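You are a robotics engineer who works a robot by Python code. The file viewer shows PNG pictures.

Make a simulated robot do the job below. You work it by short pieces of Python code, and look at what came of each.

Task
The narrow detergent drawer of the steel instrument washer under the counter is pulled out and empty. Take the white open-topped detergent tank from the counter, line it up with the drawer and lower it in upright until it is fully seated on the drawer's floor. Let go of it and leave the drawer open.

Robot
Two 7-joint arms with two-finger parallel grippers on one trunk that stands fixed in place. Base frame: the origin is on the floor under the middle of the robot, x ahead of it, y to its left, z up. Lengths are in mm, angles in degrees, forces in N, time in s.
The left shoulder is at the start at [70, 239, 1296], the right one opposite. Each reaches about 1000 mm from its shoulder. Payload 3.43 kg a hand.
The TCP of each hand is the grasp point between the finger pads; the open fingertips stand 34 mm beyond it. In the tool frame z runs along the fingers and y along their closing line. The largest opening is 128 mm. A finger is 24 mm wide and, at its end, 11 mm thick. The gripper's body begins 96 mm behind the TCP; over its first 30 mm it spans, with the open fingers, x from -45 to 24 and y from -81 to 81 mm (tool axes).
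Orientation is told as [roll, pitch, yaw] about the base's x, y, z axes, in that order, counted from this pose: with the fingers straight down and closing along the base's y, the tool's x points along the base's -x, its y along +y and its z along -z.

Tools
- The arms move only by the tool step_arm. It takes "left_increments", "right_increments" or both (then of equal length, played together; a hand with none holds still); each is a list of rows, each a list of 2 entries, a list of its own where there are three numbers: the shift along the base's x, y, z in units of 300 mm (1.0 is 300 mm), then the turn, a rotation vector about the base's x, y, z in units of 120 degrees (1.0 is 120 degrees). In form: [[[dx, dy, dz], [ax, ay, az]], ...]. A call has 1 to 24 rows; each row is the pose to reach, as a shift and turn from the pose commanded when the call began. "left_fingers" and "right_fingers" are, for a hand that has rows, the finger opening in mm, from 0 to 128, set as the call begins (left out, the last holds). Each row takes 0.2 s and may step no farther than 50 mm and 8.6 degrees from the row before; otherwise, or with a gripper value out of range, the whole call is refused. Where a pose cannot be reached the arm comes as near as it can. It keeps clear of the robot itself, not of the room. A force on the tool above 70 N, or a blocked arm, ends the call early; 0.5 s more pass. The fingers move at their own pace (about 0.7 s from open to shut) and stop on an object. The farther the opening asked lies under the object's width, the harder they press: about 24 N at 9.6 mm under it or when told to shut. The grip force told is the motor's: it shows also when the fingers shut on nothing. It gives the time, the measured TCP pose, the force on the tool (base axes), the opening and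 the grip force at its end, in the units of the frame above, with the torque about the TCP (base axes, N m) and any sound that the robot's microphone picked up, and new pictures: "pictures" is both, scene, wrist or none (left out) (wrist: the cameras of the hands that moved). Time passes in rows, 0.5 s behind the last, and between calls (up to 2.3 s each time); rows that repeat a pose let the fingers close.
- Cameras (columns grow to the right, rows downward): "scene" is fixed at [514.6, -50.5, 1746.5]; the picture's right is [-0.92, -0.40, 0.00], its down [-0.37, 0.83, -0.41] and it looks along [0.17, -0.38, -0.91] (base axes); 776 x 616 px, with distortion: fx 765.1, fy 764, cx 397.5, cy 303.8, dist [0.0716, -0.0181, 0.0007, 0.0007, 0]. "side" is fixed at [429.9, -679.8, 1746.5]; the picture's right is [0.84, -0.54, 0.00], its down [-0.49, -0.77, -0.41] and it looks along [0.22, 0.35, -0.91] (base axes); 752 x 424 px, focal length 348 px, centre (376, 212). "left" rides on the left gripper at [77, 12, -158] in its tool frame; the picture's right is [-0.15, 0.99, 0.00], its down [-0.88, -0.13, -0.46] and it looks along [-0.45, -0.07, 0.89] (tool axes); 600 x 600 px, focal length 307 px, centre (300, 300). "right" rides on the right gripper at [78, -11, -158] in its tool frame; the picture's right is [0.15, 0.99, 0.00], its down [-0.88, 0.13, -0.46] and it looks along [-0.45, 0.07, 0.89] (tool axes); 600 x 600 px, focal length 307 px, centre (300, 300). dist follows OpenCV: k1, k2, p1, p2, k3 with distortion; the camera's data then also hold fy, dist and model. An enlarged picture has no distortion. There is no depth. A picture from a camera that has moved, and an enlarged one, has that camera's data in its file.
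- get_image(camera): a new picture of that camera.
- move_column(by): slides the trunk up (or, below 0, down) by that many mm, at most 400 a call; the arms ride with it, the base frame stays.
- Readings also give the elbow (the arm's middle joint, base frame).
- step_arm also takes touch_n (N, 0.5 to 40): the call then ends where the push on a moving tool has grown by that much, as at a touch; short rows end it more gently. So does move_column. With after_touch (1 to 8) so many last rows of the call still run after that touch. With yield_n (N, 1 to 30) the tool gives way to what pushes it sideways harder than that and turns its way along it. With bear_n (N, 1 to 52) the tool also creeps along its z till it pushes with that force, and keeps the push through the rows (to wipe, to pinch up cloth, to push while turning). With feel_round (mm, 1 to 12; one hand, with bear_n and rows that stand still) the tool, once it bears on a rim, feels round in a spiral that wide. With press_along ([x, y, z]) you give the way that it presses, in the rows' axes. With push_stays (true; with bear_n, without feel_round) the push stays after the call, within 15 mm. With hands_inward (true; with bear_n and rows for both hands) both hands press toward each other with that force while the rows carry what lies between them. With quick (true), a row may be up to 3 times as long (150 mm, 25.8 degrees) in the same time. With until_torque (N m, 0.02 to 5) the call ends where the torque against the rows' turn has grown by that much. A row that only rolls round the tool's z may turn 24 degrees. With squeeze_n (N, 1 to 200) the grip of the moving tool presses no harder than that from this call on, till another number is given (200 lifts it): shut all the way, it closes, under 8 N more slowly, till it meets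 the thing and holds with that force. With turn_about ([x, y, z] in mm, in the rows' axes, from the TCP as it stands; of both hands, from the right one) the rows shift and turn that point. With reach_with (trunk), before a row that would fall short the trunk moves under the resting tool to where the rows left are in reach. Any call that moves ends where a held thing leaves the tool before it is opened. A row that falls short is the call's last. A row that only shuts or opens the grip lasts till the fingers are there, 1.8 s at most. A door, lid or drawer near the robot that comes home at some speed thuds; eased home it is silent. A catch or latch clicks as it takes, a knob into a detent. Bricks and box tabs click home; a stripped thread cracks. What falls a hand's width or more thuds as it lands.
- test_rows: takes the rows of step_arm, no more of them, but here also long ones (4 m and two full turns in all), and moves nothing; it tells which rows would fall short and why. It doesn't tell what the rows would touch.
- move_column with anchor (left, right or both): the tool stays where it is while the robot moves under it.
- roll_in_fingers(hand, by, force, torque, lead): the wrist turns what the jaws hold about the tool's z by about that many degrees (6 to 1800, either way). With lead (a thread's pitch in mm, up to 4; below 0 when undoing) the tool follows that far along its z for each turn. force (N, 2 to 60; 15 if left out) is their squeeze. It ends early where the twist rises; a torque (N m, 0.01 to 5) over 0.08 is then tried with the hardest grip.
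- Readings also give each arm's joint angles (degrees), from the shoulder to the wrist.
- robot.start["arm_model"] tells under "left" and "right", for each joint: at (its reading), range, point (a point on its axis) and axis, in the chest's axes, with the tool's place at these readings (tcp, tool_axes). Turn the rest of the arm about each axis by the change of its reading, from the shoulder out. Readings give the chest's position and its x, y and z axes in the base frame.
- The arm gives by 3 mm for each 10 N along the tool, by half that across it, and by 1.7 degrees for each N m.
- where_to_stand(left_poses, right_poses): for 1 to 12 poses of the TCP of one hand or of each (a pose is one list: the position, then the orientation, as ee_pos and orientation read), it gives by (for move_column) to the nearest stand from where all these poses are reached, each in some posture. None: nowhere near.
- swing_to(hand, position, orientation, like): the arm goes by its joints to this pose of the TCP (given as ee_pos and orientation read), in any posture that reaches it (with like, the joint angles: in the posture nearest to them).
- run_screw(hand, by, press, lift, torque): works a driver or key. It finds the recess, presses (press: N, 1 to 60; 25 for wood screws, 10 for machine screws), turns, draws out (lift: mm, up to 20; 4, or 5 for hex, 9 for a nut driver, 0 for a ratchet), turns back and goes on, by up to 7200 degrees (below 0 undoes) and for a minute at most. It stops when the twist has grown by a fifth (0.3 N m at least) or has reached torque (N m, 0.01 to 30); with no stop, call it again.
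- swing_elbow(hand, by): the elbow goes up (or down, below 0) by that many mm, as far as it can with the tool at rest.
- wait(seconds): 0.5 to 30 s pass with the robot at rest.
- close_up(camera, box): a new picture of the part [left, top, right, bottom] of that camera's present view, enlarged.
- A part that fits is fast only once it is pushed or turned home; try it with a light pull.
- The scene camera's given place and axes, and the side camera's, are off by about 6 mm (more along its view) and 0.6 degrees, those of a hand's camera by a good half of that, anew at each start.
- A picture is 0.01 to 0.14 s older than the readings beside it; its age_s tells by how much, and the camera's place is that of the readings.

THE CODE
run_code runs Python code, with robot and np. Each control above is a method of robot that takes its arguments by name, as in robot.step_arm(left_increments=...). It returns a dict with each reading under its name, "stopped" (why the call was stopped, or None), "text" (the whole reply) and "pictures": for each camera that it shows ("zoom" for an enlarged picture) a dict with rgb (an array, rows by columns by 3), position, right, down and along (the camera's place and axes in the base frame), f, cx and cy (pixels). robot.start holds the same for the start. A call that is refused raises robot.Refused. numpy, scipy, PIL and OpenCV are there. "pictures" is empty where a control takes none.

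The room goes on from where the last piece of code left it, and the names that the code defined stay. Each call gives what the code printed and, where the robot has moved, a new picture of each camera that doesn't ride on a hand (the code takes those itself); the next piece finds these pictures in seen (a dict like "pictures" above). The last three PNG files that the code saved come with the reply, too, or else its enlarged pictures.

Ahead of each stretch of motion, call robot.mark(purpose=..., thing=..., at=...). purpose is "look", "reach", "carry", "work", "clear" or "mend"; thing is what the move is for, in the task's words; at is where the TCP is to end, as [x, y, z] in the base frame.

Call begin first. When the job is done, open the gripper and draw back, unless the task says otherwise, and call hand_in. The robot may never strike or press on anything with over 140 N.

Request:
begin()

```text
The code runs in /workdir/runs/start0.
clock: 0.0
left_ee_pos: [679.6, -70.3, 1208.7]
left_orientation: [0.1, 0.0, 0.0]
left_ft_force: [0.5, 0.6, 0.6]
left_wrist_torque: [0.05, 0.03, 0.03]
left_grip_width: 128.1
left_grip_force: 0.1
left_joint angles: [97.8, -0.2, -77.2, 61.0, 90.6, -104.7, 62.1]
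left_elbow: [495.5, 206.9, 1361.0]
right_ee_pos: [394.9, -498.5, 1108.8]
right_orientation: [0.0, 0.1, 0.1]
right_ft_force: [0.4, -0.2, 0.3]
right_wrist_torque: [-0.01, -0.03, 0.0]
right_grip_width: 128.0
right_grip_force: 0.1
right_joint angles: [28.2, 89.8, -18.9, 126.1, 95.2, -97.5, 36.6]
right_elbow: [103.4, -670.1, 1299.8]
trunk travel left (down, up): [-776.0, 164.0]
chest position: [5.4, -3.0, 1297.5]
chest axes: [[1.0, -0.0004, -0.0036], [0.0004, 1.0, 0.0023], [0.0036, -0.0023, 1.0]]
at 0 s; pictures: scene, side
```

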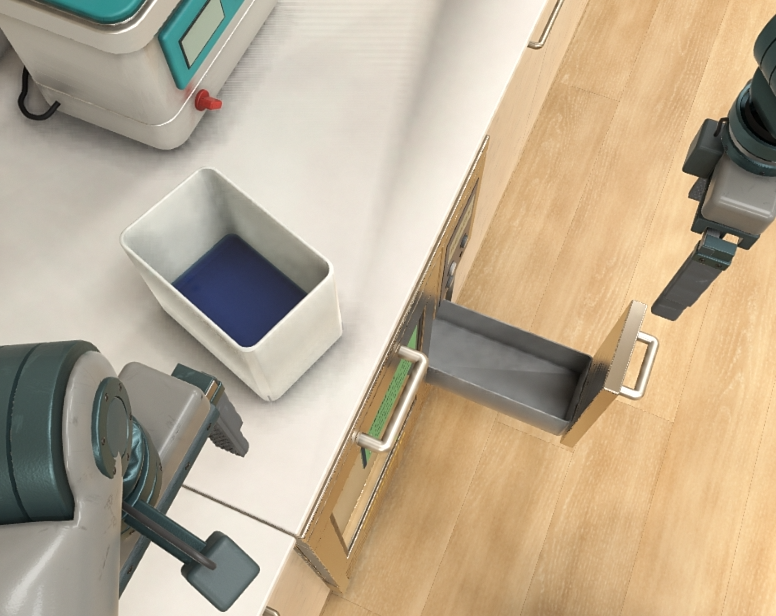

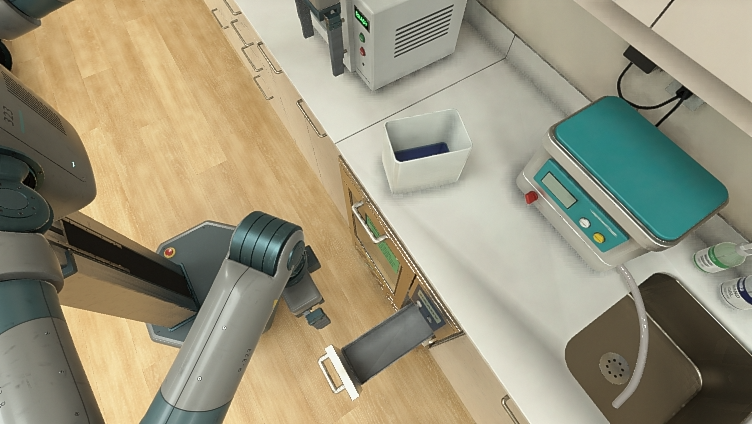

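```python
import pickle
from PIL import Image
print(robot.start.keys())
print(robot.start['text'])
for k,v in robot.start['pictures'].items():
    print(k,{a:b for a,b in v.items() if a!='rgb'})
print(robot.start['arm_model'])
pics={}
for c in ['left','right','scene','side']:
    r=robot.get_image(camera=c)
    pics[c]=r['pictures'][c]
    print(c,{a:b for a,b in pics[c].items() if a!='rgb'})
Image.fromarray(pics['left']['rgb']).save('l.png')
Image.fromarray(pics['right']['rgb']).save('r.png')
```

```text
dict_keys(['stopped', 'text', 'clock', 'left_ee_pos', 'left_orientation', 'left_ft_force', 'left_wrist_torque', 'left_grip_width', 'left_grip_force', 'left_joint angles', 'left_elbow', 'right_ee_pos', 'right_orientation', 'right_ft_force', 'right_wrist_torque', 'right_grip_width', 'right_grip_force', 'right_joint angles', 'right_elbow', 'trunk travel left (down, up)', 'chest position', 'chest axes', 'pictures', 'arm_model'])
clock: 0.0
left_ee_pos: [679.6, -70.3, 1208.7]
left_orientation: [0.1, 0.0, 0.0]
left_ft_force: [0.5, 0.6, 0.6]
left_wrist_torque: [0.05, 0.03, 0.03]
left_grip_width: 128.1
left_grip_force: 0.1
left_joint angles: [97.8, -0.2, -77.2, 61.0, 90.6, -104.7, 62.1]
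left_elbow: [495.5, 206.9, 1361.0]
right_ee_pos: [394.9, -498.5, 1108.8]
right_orientation: [0.0, 0.1, 0.1]
right_ft_force: [0.4, -0.2, 0.3]
right_wrist_torque: [-0.01, -0.03, 0.0]
right_grip_width: 128.0
right_grip_force: 0.1
right_joint angles: [28.2, 89.8, -18.9, 126.1, 95.2, -97.5, 36.6]
right_elbow: [103.4, -670.1, 1299.8]
trunk travel left (down, up): [-776.0, 164.0]
chest position: [5.4, -3.0, 1297.5]
chest axes: [[1.0, -0.0004, -0.0036], [0.0004, 1.0, 0.0023], [0.0036, -0.0023, 1.0]]
scene {'position': array([ 514.6,  -50.5, 1746.5]), 'right': array([-0.9154, -0.4026,  0.    ]), 'down': array([-0.3666,  0.8335, -0.4134]), 'along': array([ 0.1664, -0.3784, -0.9106]), 'f': 765.1, 'cx': 397.5, 'cy': 303.8, 'fy': 764.0, 'dist': array([ 0.0716, -0.0181,  0.0007,  0.0007,  0.    ]), 'model': 'radial', 'age_s': 0.024}
right {'position': array([ 320.4, -510.4, 1266.4]), 'right': array([-1.462e-01,  9.893e-01, -1.000e-04]), 'down': array([0.8809, 0.1302, 0.4551]), 'along': array([ 0.4502,  0.0665, -0.8904]), 'f': 306.7, 'cx': 300.0, 'cy': 300.0, 'age_s': 0.024}
left {'position': array([ 604. ,  -59.5, 1368.4]), 'right': array([0.1457, 0.9893, 0.002 ]), 'down': array([ 0.8806, -0.1306,  0.4556]), 'along': array([ 0.451 , -0.0646, -0.8902]), 'f': 306.7, 'cx': 300.0, 'cy': 300.0, 'age_s': 0.018}
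side {'position': array([ 429.9, -679.8, 1746.5]), 'right': array([ 0.8433, -0.5374,  0.    ]), 'down': array([-0.4892, -0.7677, -0.414 ]), 'along': array([ 0.2225,  0.3491, -0.9103]), 'f': 348.0, 'cx': 376.0, 'cy': 212.0, 'age_s': 0.016}
{'left': {'at': [97.79, -0.19, -77.24, 60.95, 90.63, -104.73, 62.14], 'range': [[-66.0, 170.0], [-23.0, 147.0], [-147.0, 147.0], [2.0, 144.0], [-164.0, 164.0], [-115.0, 115.0], [-172.0, 172.0]], 'point': [[65.3, 166.3, 0.2], [65.3, 242.5, 0.0], [192.6, 242.1, 17.9], [488.5, 209.4, 66.8], [565.8, 132.8, 95.3], [669.1, -62.6, 154.9], [669.5, -62.8, 99.9]], 'axis': [[0.0, -1.0, 0.0023], [-0.1391, 0.0023, 0.9903], [-0.9903, 0.003, -0.1391], [0.1349, -0.2231, -0.9654], [-0.4512, 0.8536, -0.2604], [-0.8836, -0.4682, -0.0039], [-0.0064, 0.0037, 1.0]], 'slides': [False, False, False, False, False, False, False], 'tcp': [670.6, -63.5, -81.1], 'tool_axes': [[-1.0, -0.0011, -0.0064], [-0.001, 1.0, -0.0037], [0.0064, -0.0037, -1.0]]}, 'right': {'at': [28.16, 89.8, -18.92, 126.15, 95.2, -97.5, 36.56], 'range': [[-66.0, 170.0], [-23.0, 147.0], [-147.0, 147.0], [2.0, 144.0], [-164.0, 164.0], [-115.0, 115.0], [-172.0, 172.0]], 'point': [[65.3, -160.3, 1.0], [65.3, -236.4, 1.2], [65.5, -364.9, 1.0], [98.2, -664.8, 6.2], [203.0, -627.4, 23.6], [385.1, -492.1, 54.0], [385.4, -492.3, -1.0]], 'axis': [[0.0, -1.0, 0.0023], [-0.88, -0.0011, -0.4751], [0.0017, -1.0, -0.0008], [-0.164, -0.0011, 0.9865], [0.7956, 0.5911, 0.1329], [0.5957, -0.8032, 0.0064], [0.0057, -0.0037, -1.0]], 'slides': [False, False, False, False, False, False, False], 'tcp': [386.4, -493.0, -182.0], 'tool_axes': [[-1.0, 0.0, -0.0057], [0.0, 1.0, -0.0037], [0.0057, -0.0037, -1.0]]}}
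left {'position': array([ 604. ,  -59.5, 1368.4]), 'right': array([0.1457, 0.9893, 0.002 ]), 'down': array([ 0.8806, -0.1306,  0.4556]), 'along': array([ 0.451 , -0.0646, -0.8902]), 'f': 306.7, 'cx': 300.0, 'cy': 300.0, 'age_s': 0.018}
right {'position': array([ 320.4, -510.4, 1266.4]), 'right': array([-1.462e-01,  9.893e-01, -1.000e-04]), 'down': array([0.8809, 0.1302, 0.4551]), 'along': array([ 0.4502,  0.0665, -0.8904]), 'f': 306.7, 'cx': 300.0, 'cy': 300.0, 'age_s': 0.024}
scene {'position': array([ 514.6,  -50.5, 1746.5]), 'right': array([-0.9154, -0.4026,  0.    ]), 'down': array([-0.3666,  0.8335, -0.4134]), 'along': array([ 0.1664, -0.3784, -0.9106]), 'f': 765.1, 'cx': 397.5, 'cy': 303.8, 'fy': 764.0, 'dist': array([ 0.0716, -0.0181,  0.0007,  0.0007,  0.    ]), 'model': 'radial', 'age_s': 0.024}
side {'position': array([ 429.9, -679.8, 1746.5]), 'right': array([ 0.8433, -0.5374,  0.    ]), 'down': array([-0.4892, -0.7677, -0.414 ]), 'along': array([ 0.2225,  0.3491, -0.9103]), 'f': 348.0, 'cx': 376.0, 'cy': 212.0, 'age_s': 0.016}
at 0 s; pictures: l.png, r.png
```

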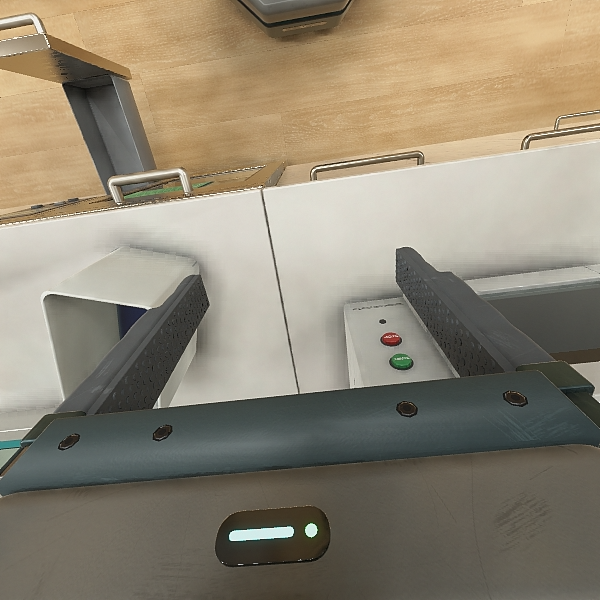

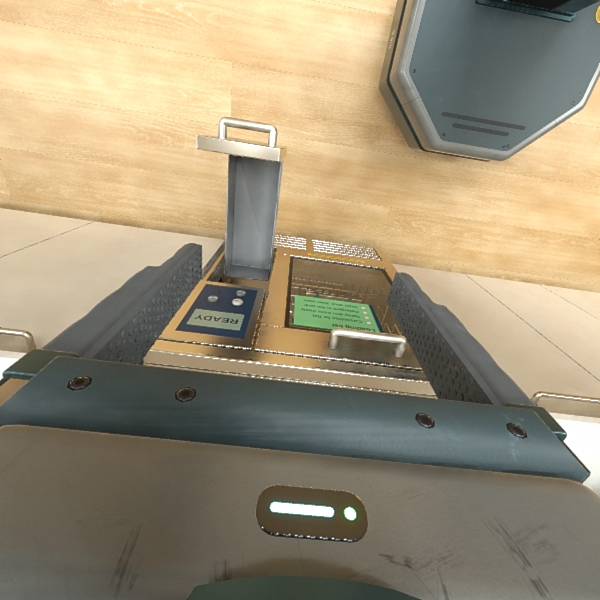

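```python
Z={}
def zoom(name,cam,box):
    r=robot.close_up(camera=cam,box=box)
    p=r['pictures']['zoom']
    Z[name]=p
    print(name,p['rgb'].shape,{a:b for a,b in p.items() if a!='rgb'})
    Image.fromarray(p['rgb']).save(name+'.png')
    return p
zoom('sc_tank','scene',[100,150,370,420])
zoom('si_tank','side',[365,90,485,210])
zoom('l_tank','left',[20,220,240,440])
```

```text
sc_tank (616, 776, 3) {'position': array([ 514.6,  -50.5, 1746.5]), 'right': array([-0.9154, -0.4026,  0.    ]), 'down': array([-0.3666,  0.8335, -0.4134]), 'along': array([ 0.1664, -0.3784, -0.9106]), 'f': 1746.0, 'cx': 755.5, 'cy': 350.5, 'age_s': 0.024}
si_tank (424, 752, 3) {'position': array([ 429.9, -679.8, 1746.5]), 'right': array([ 0.8433, -0.5374,  0.    ]), 'down': array([-0.4892, -0.7677, -0.414 ]), 'along': array([ 0.2225,  0.3491, -0.9103]), 'f': 1229.4, 'cx': 202.9, 'cy': 431.1, 'age_s': 0.016}
l_tank (600, 600, 3) {'position': array([ 604. ,  -59.5, 1368.4]), 'right': array([0.1457, 0.9893, 0.002 ]), 'down': array([ 0.8806, -0.1306,  0.4556]), 'along': array([ 0.451 , -0.0646, -0.8902]), 'f': 836.5, 'cx': 763.6, 'cy': 218.2, 'age_s': 0.018}
at 0 s; pictures: sc_tank.png, si_tank.png, l_tank.png
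```

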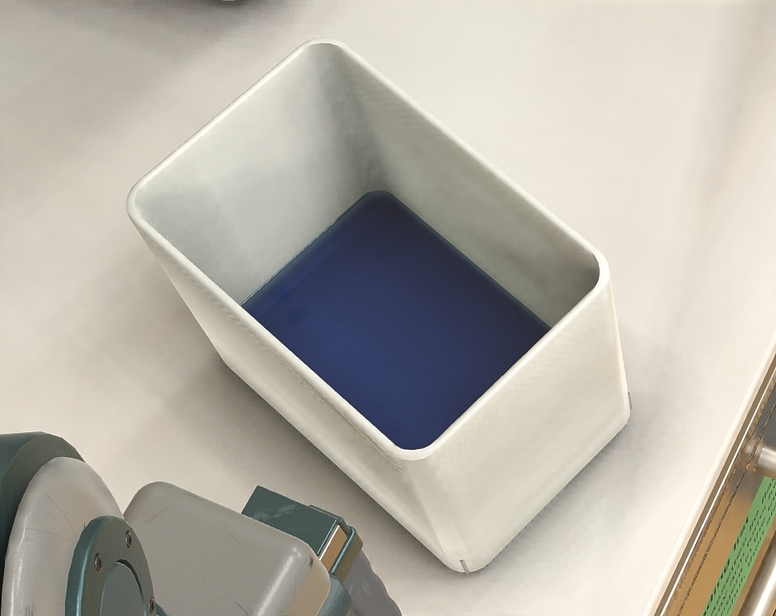

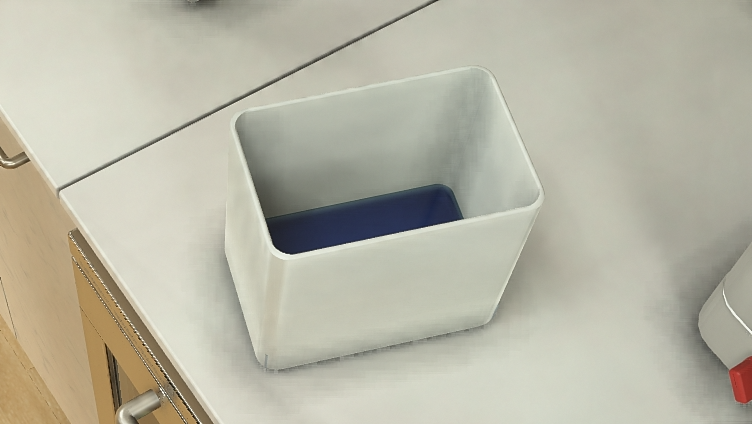

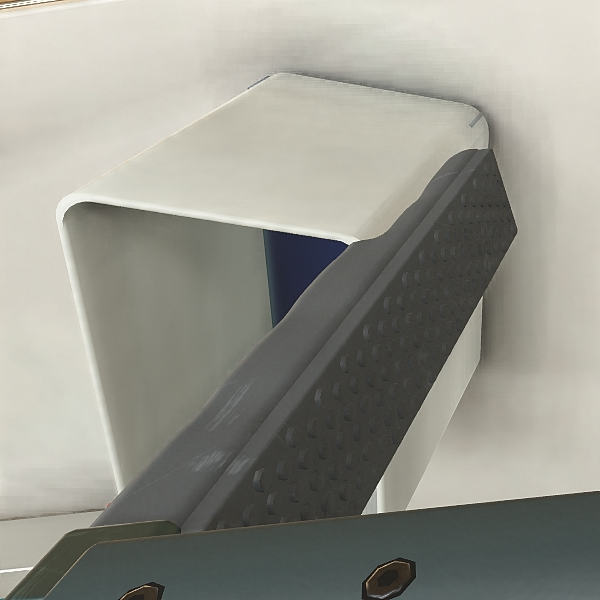

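```python
zoom('sc_dr','scene',[400,260,680,480])
zoom('si_dr','side',[305,285,465,410])
zoom('r_dr','right',[150,105,350,305])
```

```text
sc_dr (616, 776, 3) {'position': array([ 514.6,  -50.5, 1746.5]), 'right': array([-0.9154, -0.4026,  0.    ]), 'down': array([-0.3666,  0.8335, -0.4134]), 'along': array([ 0.1664, -0.3784, -0.9106]), 'f': 2141.5, 'cx': -6.9, 'cy': 123.2, 'age_s': 0.024}
si_dr (424, 752, 3) {'position': array([ 429.9, -679.8, 1746.5]), 'right': array([ 0.8433, -0.5374,  0.    ]), 'down': array([-0.4892, -0.7677, -0.414 ]), 'along': array([ 0.2225,  0.3491, -0.9103]), 'f': 1180.3, 'cx': 345.5, 'cy': -247.6, 'age_s': 0.016}
r_dr (600, 600, 3) {'position': array([ 320.4, -510.4, 1266.4]), 'right': array([-1.462e-01,  9.893e-01, -1.000e-04]), 'down': array([0.8809, 0.1302, 0.4551]), 'along': array([ 0.4502,  0.0665, -0.8904]), 'f': 920.1, 'cx': 450.0, 'cy': 585.0, 'age_s': 0.024}
at 0 s; pictures: sc_dr.png, si_dr.png, r_dr.png
```

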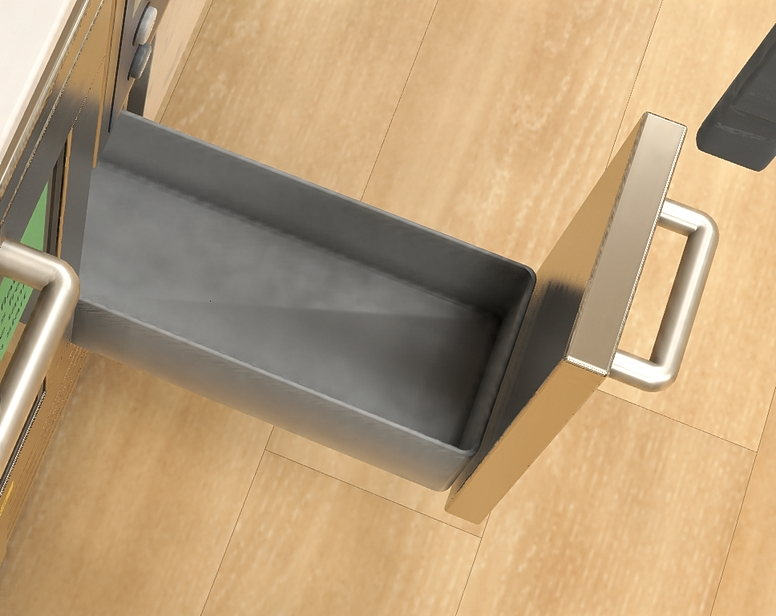

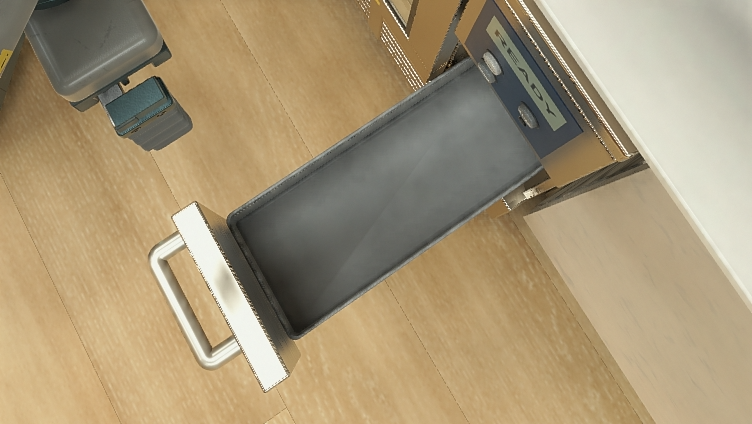

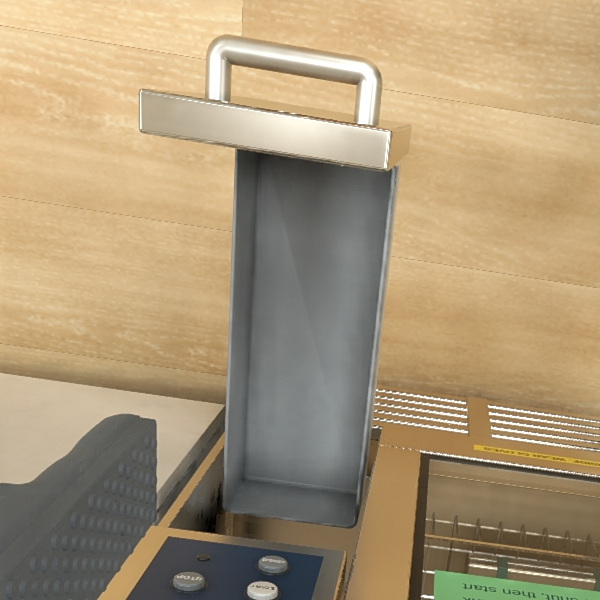

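```python
import cv2
def ray(p,uv):
    u,v=uv
    if 'dist' in p:
        K=np.array([[p['f'],0,p['cx']],[0,p['fy'],p['cy']],[0,0,1.]])
        xy=cv2.undistortPoints(np.array([[[u,v]]],float),K,p['dist'])[0,0]
    else:
        xy=np.array([(u-p['cx'])/p['f'],(v-p['cy'])/p['f']])
    d=p['along']+xy[0]*p['right']+xy[1]*p['down']
    return np.array(p['position'],float),d/np.linalg.norm(d)
def proj(p,X):
    X=np.atleast_2d(np.array(X,float))-p['position']
    x=X@p['right']/(X@p['along']); y=X@p['down']/(X@p['along'])
    if 'dist' in p:
        k1,k2,p1,p2,k3=p['dist']; r2=x*x+y*y; f=1+k1*r2+k2*r2*r2
        x,y=x*f+2*p1*x*y+p2*(r2+2*x*x), y*f+p1*(r2+2*y*y)+2*p2*x*y
    return np.stack([p['cx']+p['f']*x,p['cy']+p.get('fy',p['f'])*y],-1)
def tri(*obs):
    A=np.zeros((3,3));b=np.zeros(3);R=[]
    for p,uv in obs:
        if isinstance(p,str): p=Z[p]
        o,d=ray(p,uv);M=np.eye(3)-np.outer(d,d);A+=M;b+=M@o;R.append((o,M))
    X=np.linalg.solve(A,b)
    return X.round(1),[round(float(np.linalg.norm(M@(X-o))),1) for o,M in R]
def onz(p,uv,z):
    if isinstance(p,str): p=Z[p]
    o,d=ray(p,uv);return (o+d*(z-o[2])/d[2]).round(1)
np.set_printoptions(suppress=True,precision=2)
print('tank rim')
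print(tri(('sc_tank',(415,458)),('si_tank',(234,116))))
print(tri(('sc_tank',(606,266)),('si_tank',(279,256)),('l_tank',(62,205))))
print(tri(('sc_tank',(320,41)),('si_tank',(541,202))))
print(tri(('sc_tank',(130,204)),('si_tank',(487,69))))
print('tank bottom')
print(tri(('sc_tank',(629,418)),('si_tank',(266,367)),('l_tank',(274,73))))
print(tri(('sc_tank',(467,572)),('l_tank',(483,114))))
print('panel top')
print(tri(('sc_dr',(647,113)),('si_dr',(289,375)),('r_dr',(139,133))))
print(tri(('sc_dr',(686,126)),('si_dr',(266,392)),('r_dr',(140,89))))
print(tri(('sc_dr',(608,375)),('si_dr',(171,216)),('r_dr',(391,130))))
print(tri(('sc_dr',(566,358)),('si_dr',(195,201)),('r_dr',(388,170))))
print('tray')
print(tri(('sc_dr',(533,271)),('si_dr',(296,339))))
print(tri(('sc_dr',(470,455)),('si_dr',(228,216)),('r_dr',(397,167))))
```

```text
tank rim
(array([ 745. , -230.1, 1067.6]), [3.2, 3.2])
(array([ 706.2, -343.2, 1077.2]), [6.9, 5.3, 3.9])
(array([ 884.2, -396.4, 1062.4]), [5.3, 5.3])
(array([ 921.5, -287.4, 1061.7]), [3.2, 3.2])
tank bottom
(array([ 704.7, -340.7,  918.6]), [8.6, 3.7, 6.1])
(array([ 726.6, -214.5,  981.8]), [3.2, 3.2])
panel top
(array([ 360.5, -714.6,  559.5]), [9.0, 10.9, 6.5])
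(array([ 335.3, -715.2,  558.4]), [9.5, 10.0, 5.1])
(array([ 334.1, -543.6,  557.3]), [7.5, 9.8, 6.0])
(array([ 359.5, -543.5,  556.8]), [7.4, 9.5, 5.2])
tray
(array([ 368. , -693.5,  315. ]), [9.9, 9.9])
(array([ 368.6, -548.7,  318.1]), [7.9, 10.6, 5.1])
at 0 s; pictures: none, as the robot has not moved
```

```python
def mosaic(cam,S=4):
    base=robot.get_image(camera=cam)['pictures'][cam]
    H,W=base['rgb'].shape[:2]
    out=np.zeros((H*S,W*S,3),np.float32);wt=np.zeros((H*S,W*S),np.float32)
    P=dict(position=base['position'],right=base['right'],down=base['down'],along=base['along'],f=base['f']*S,cx=base['cx']*S,cy=base['cy']*S)
    n=S+1
    for i in range(n):
        for j in range(n):
            w,h=W/S,H/S
            l=(W-w)*i/(n-1);t=(H-h)*j/(n-1)
            p=robot.close_up(camera=cam,box=[int(l),int(t),int(l+w),int(t+h)])['pictures']['zoom']
            s=P['f']/p['f']
            M=np.array([[s,0,P['cx']-s*p['cx']+0.5*s-0.5],[0,s,P['cy']-s*p['cy']+0.5*s-0.5]])
            m=np.ones(p['rgb'].shape[:2],np.float32);m[:2]=0;m[-2:]=0;m[:,:2]=0;m[:,-2:]=0
            m=cv2.distanceTransform(m.astype(np.uint8),cv2.DIST_L1,3).clip(0,60)
            mw=cv2.warpAffine(m,M,(W*S,H*S))
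            out+=cv2.warpAffine(p['rgb'].astype(np.float32),M,(W*S,H*S))*mw[...,None];wt+=mw
    P['rgb']=(out/np.maximum(wt,1e-6)[...,None]).clip(0,255).astype(np.uint8)
    return P
import time
t=time.time()
for c in ['scene','side','left','right']:
    Z['M'+c]=mosaic(c,3)
    Image.fromarray(Z['M'+c]['rgb']).save('M'+c+'.png')
    print(c,time.time()-t)
```

```text
scene 28.90124821662903
side 47.06695508956909
left 69.08392786979675
right 88.96306014060974
at 0 s; pictures: Mleft.png, Mright.png
```

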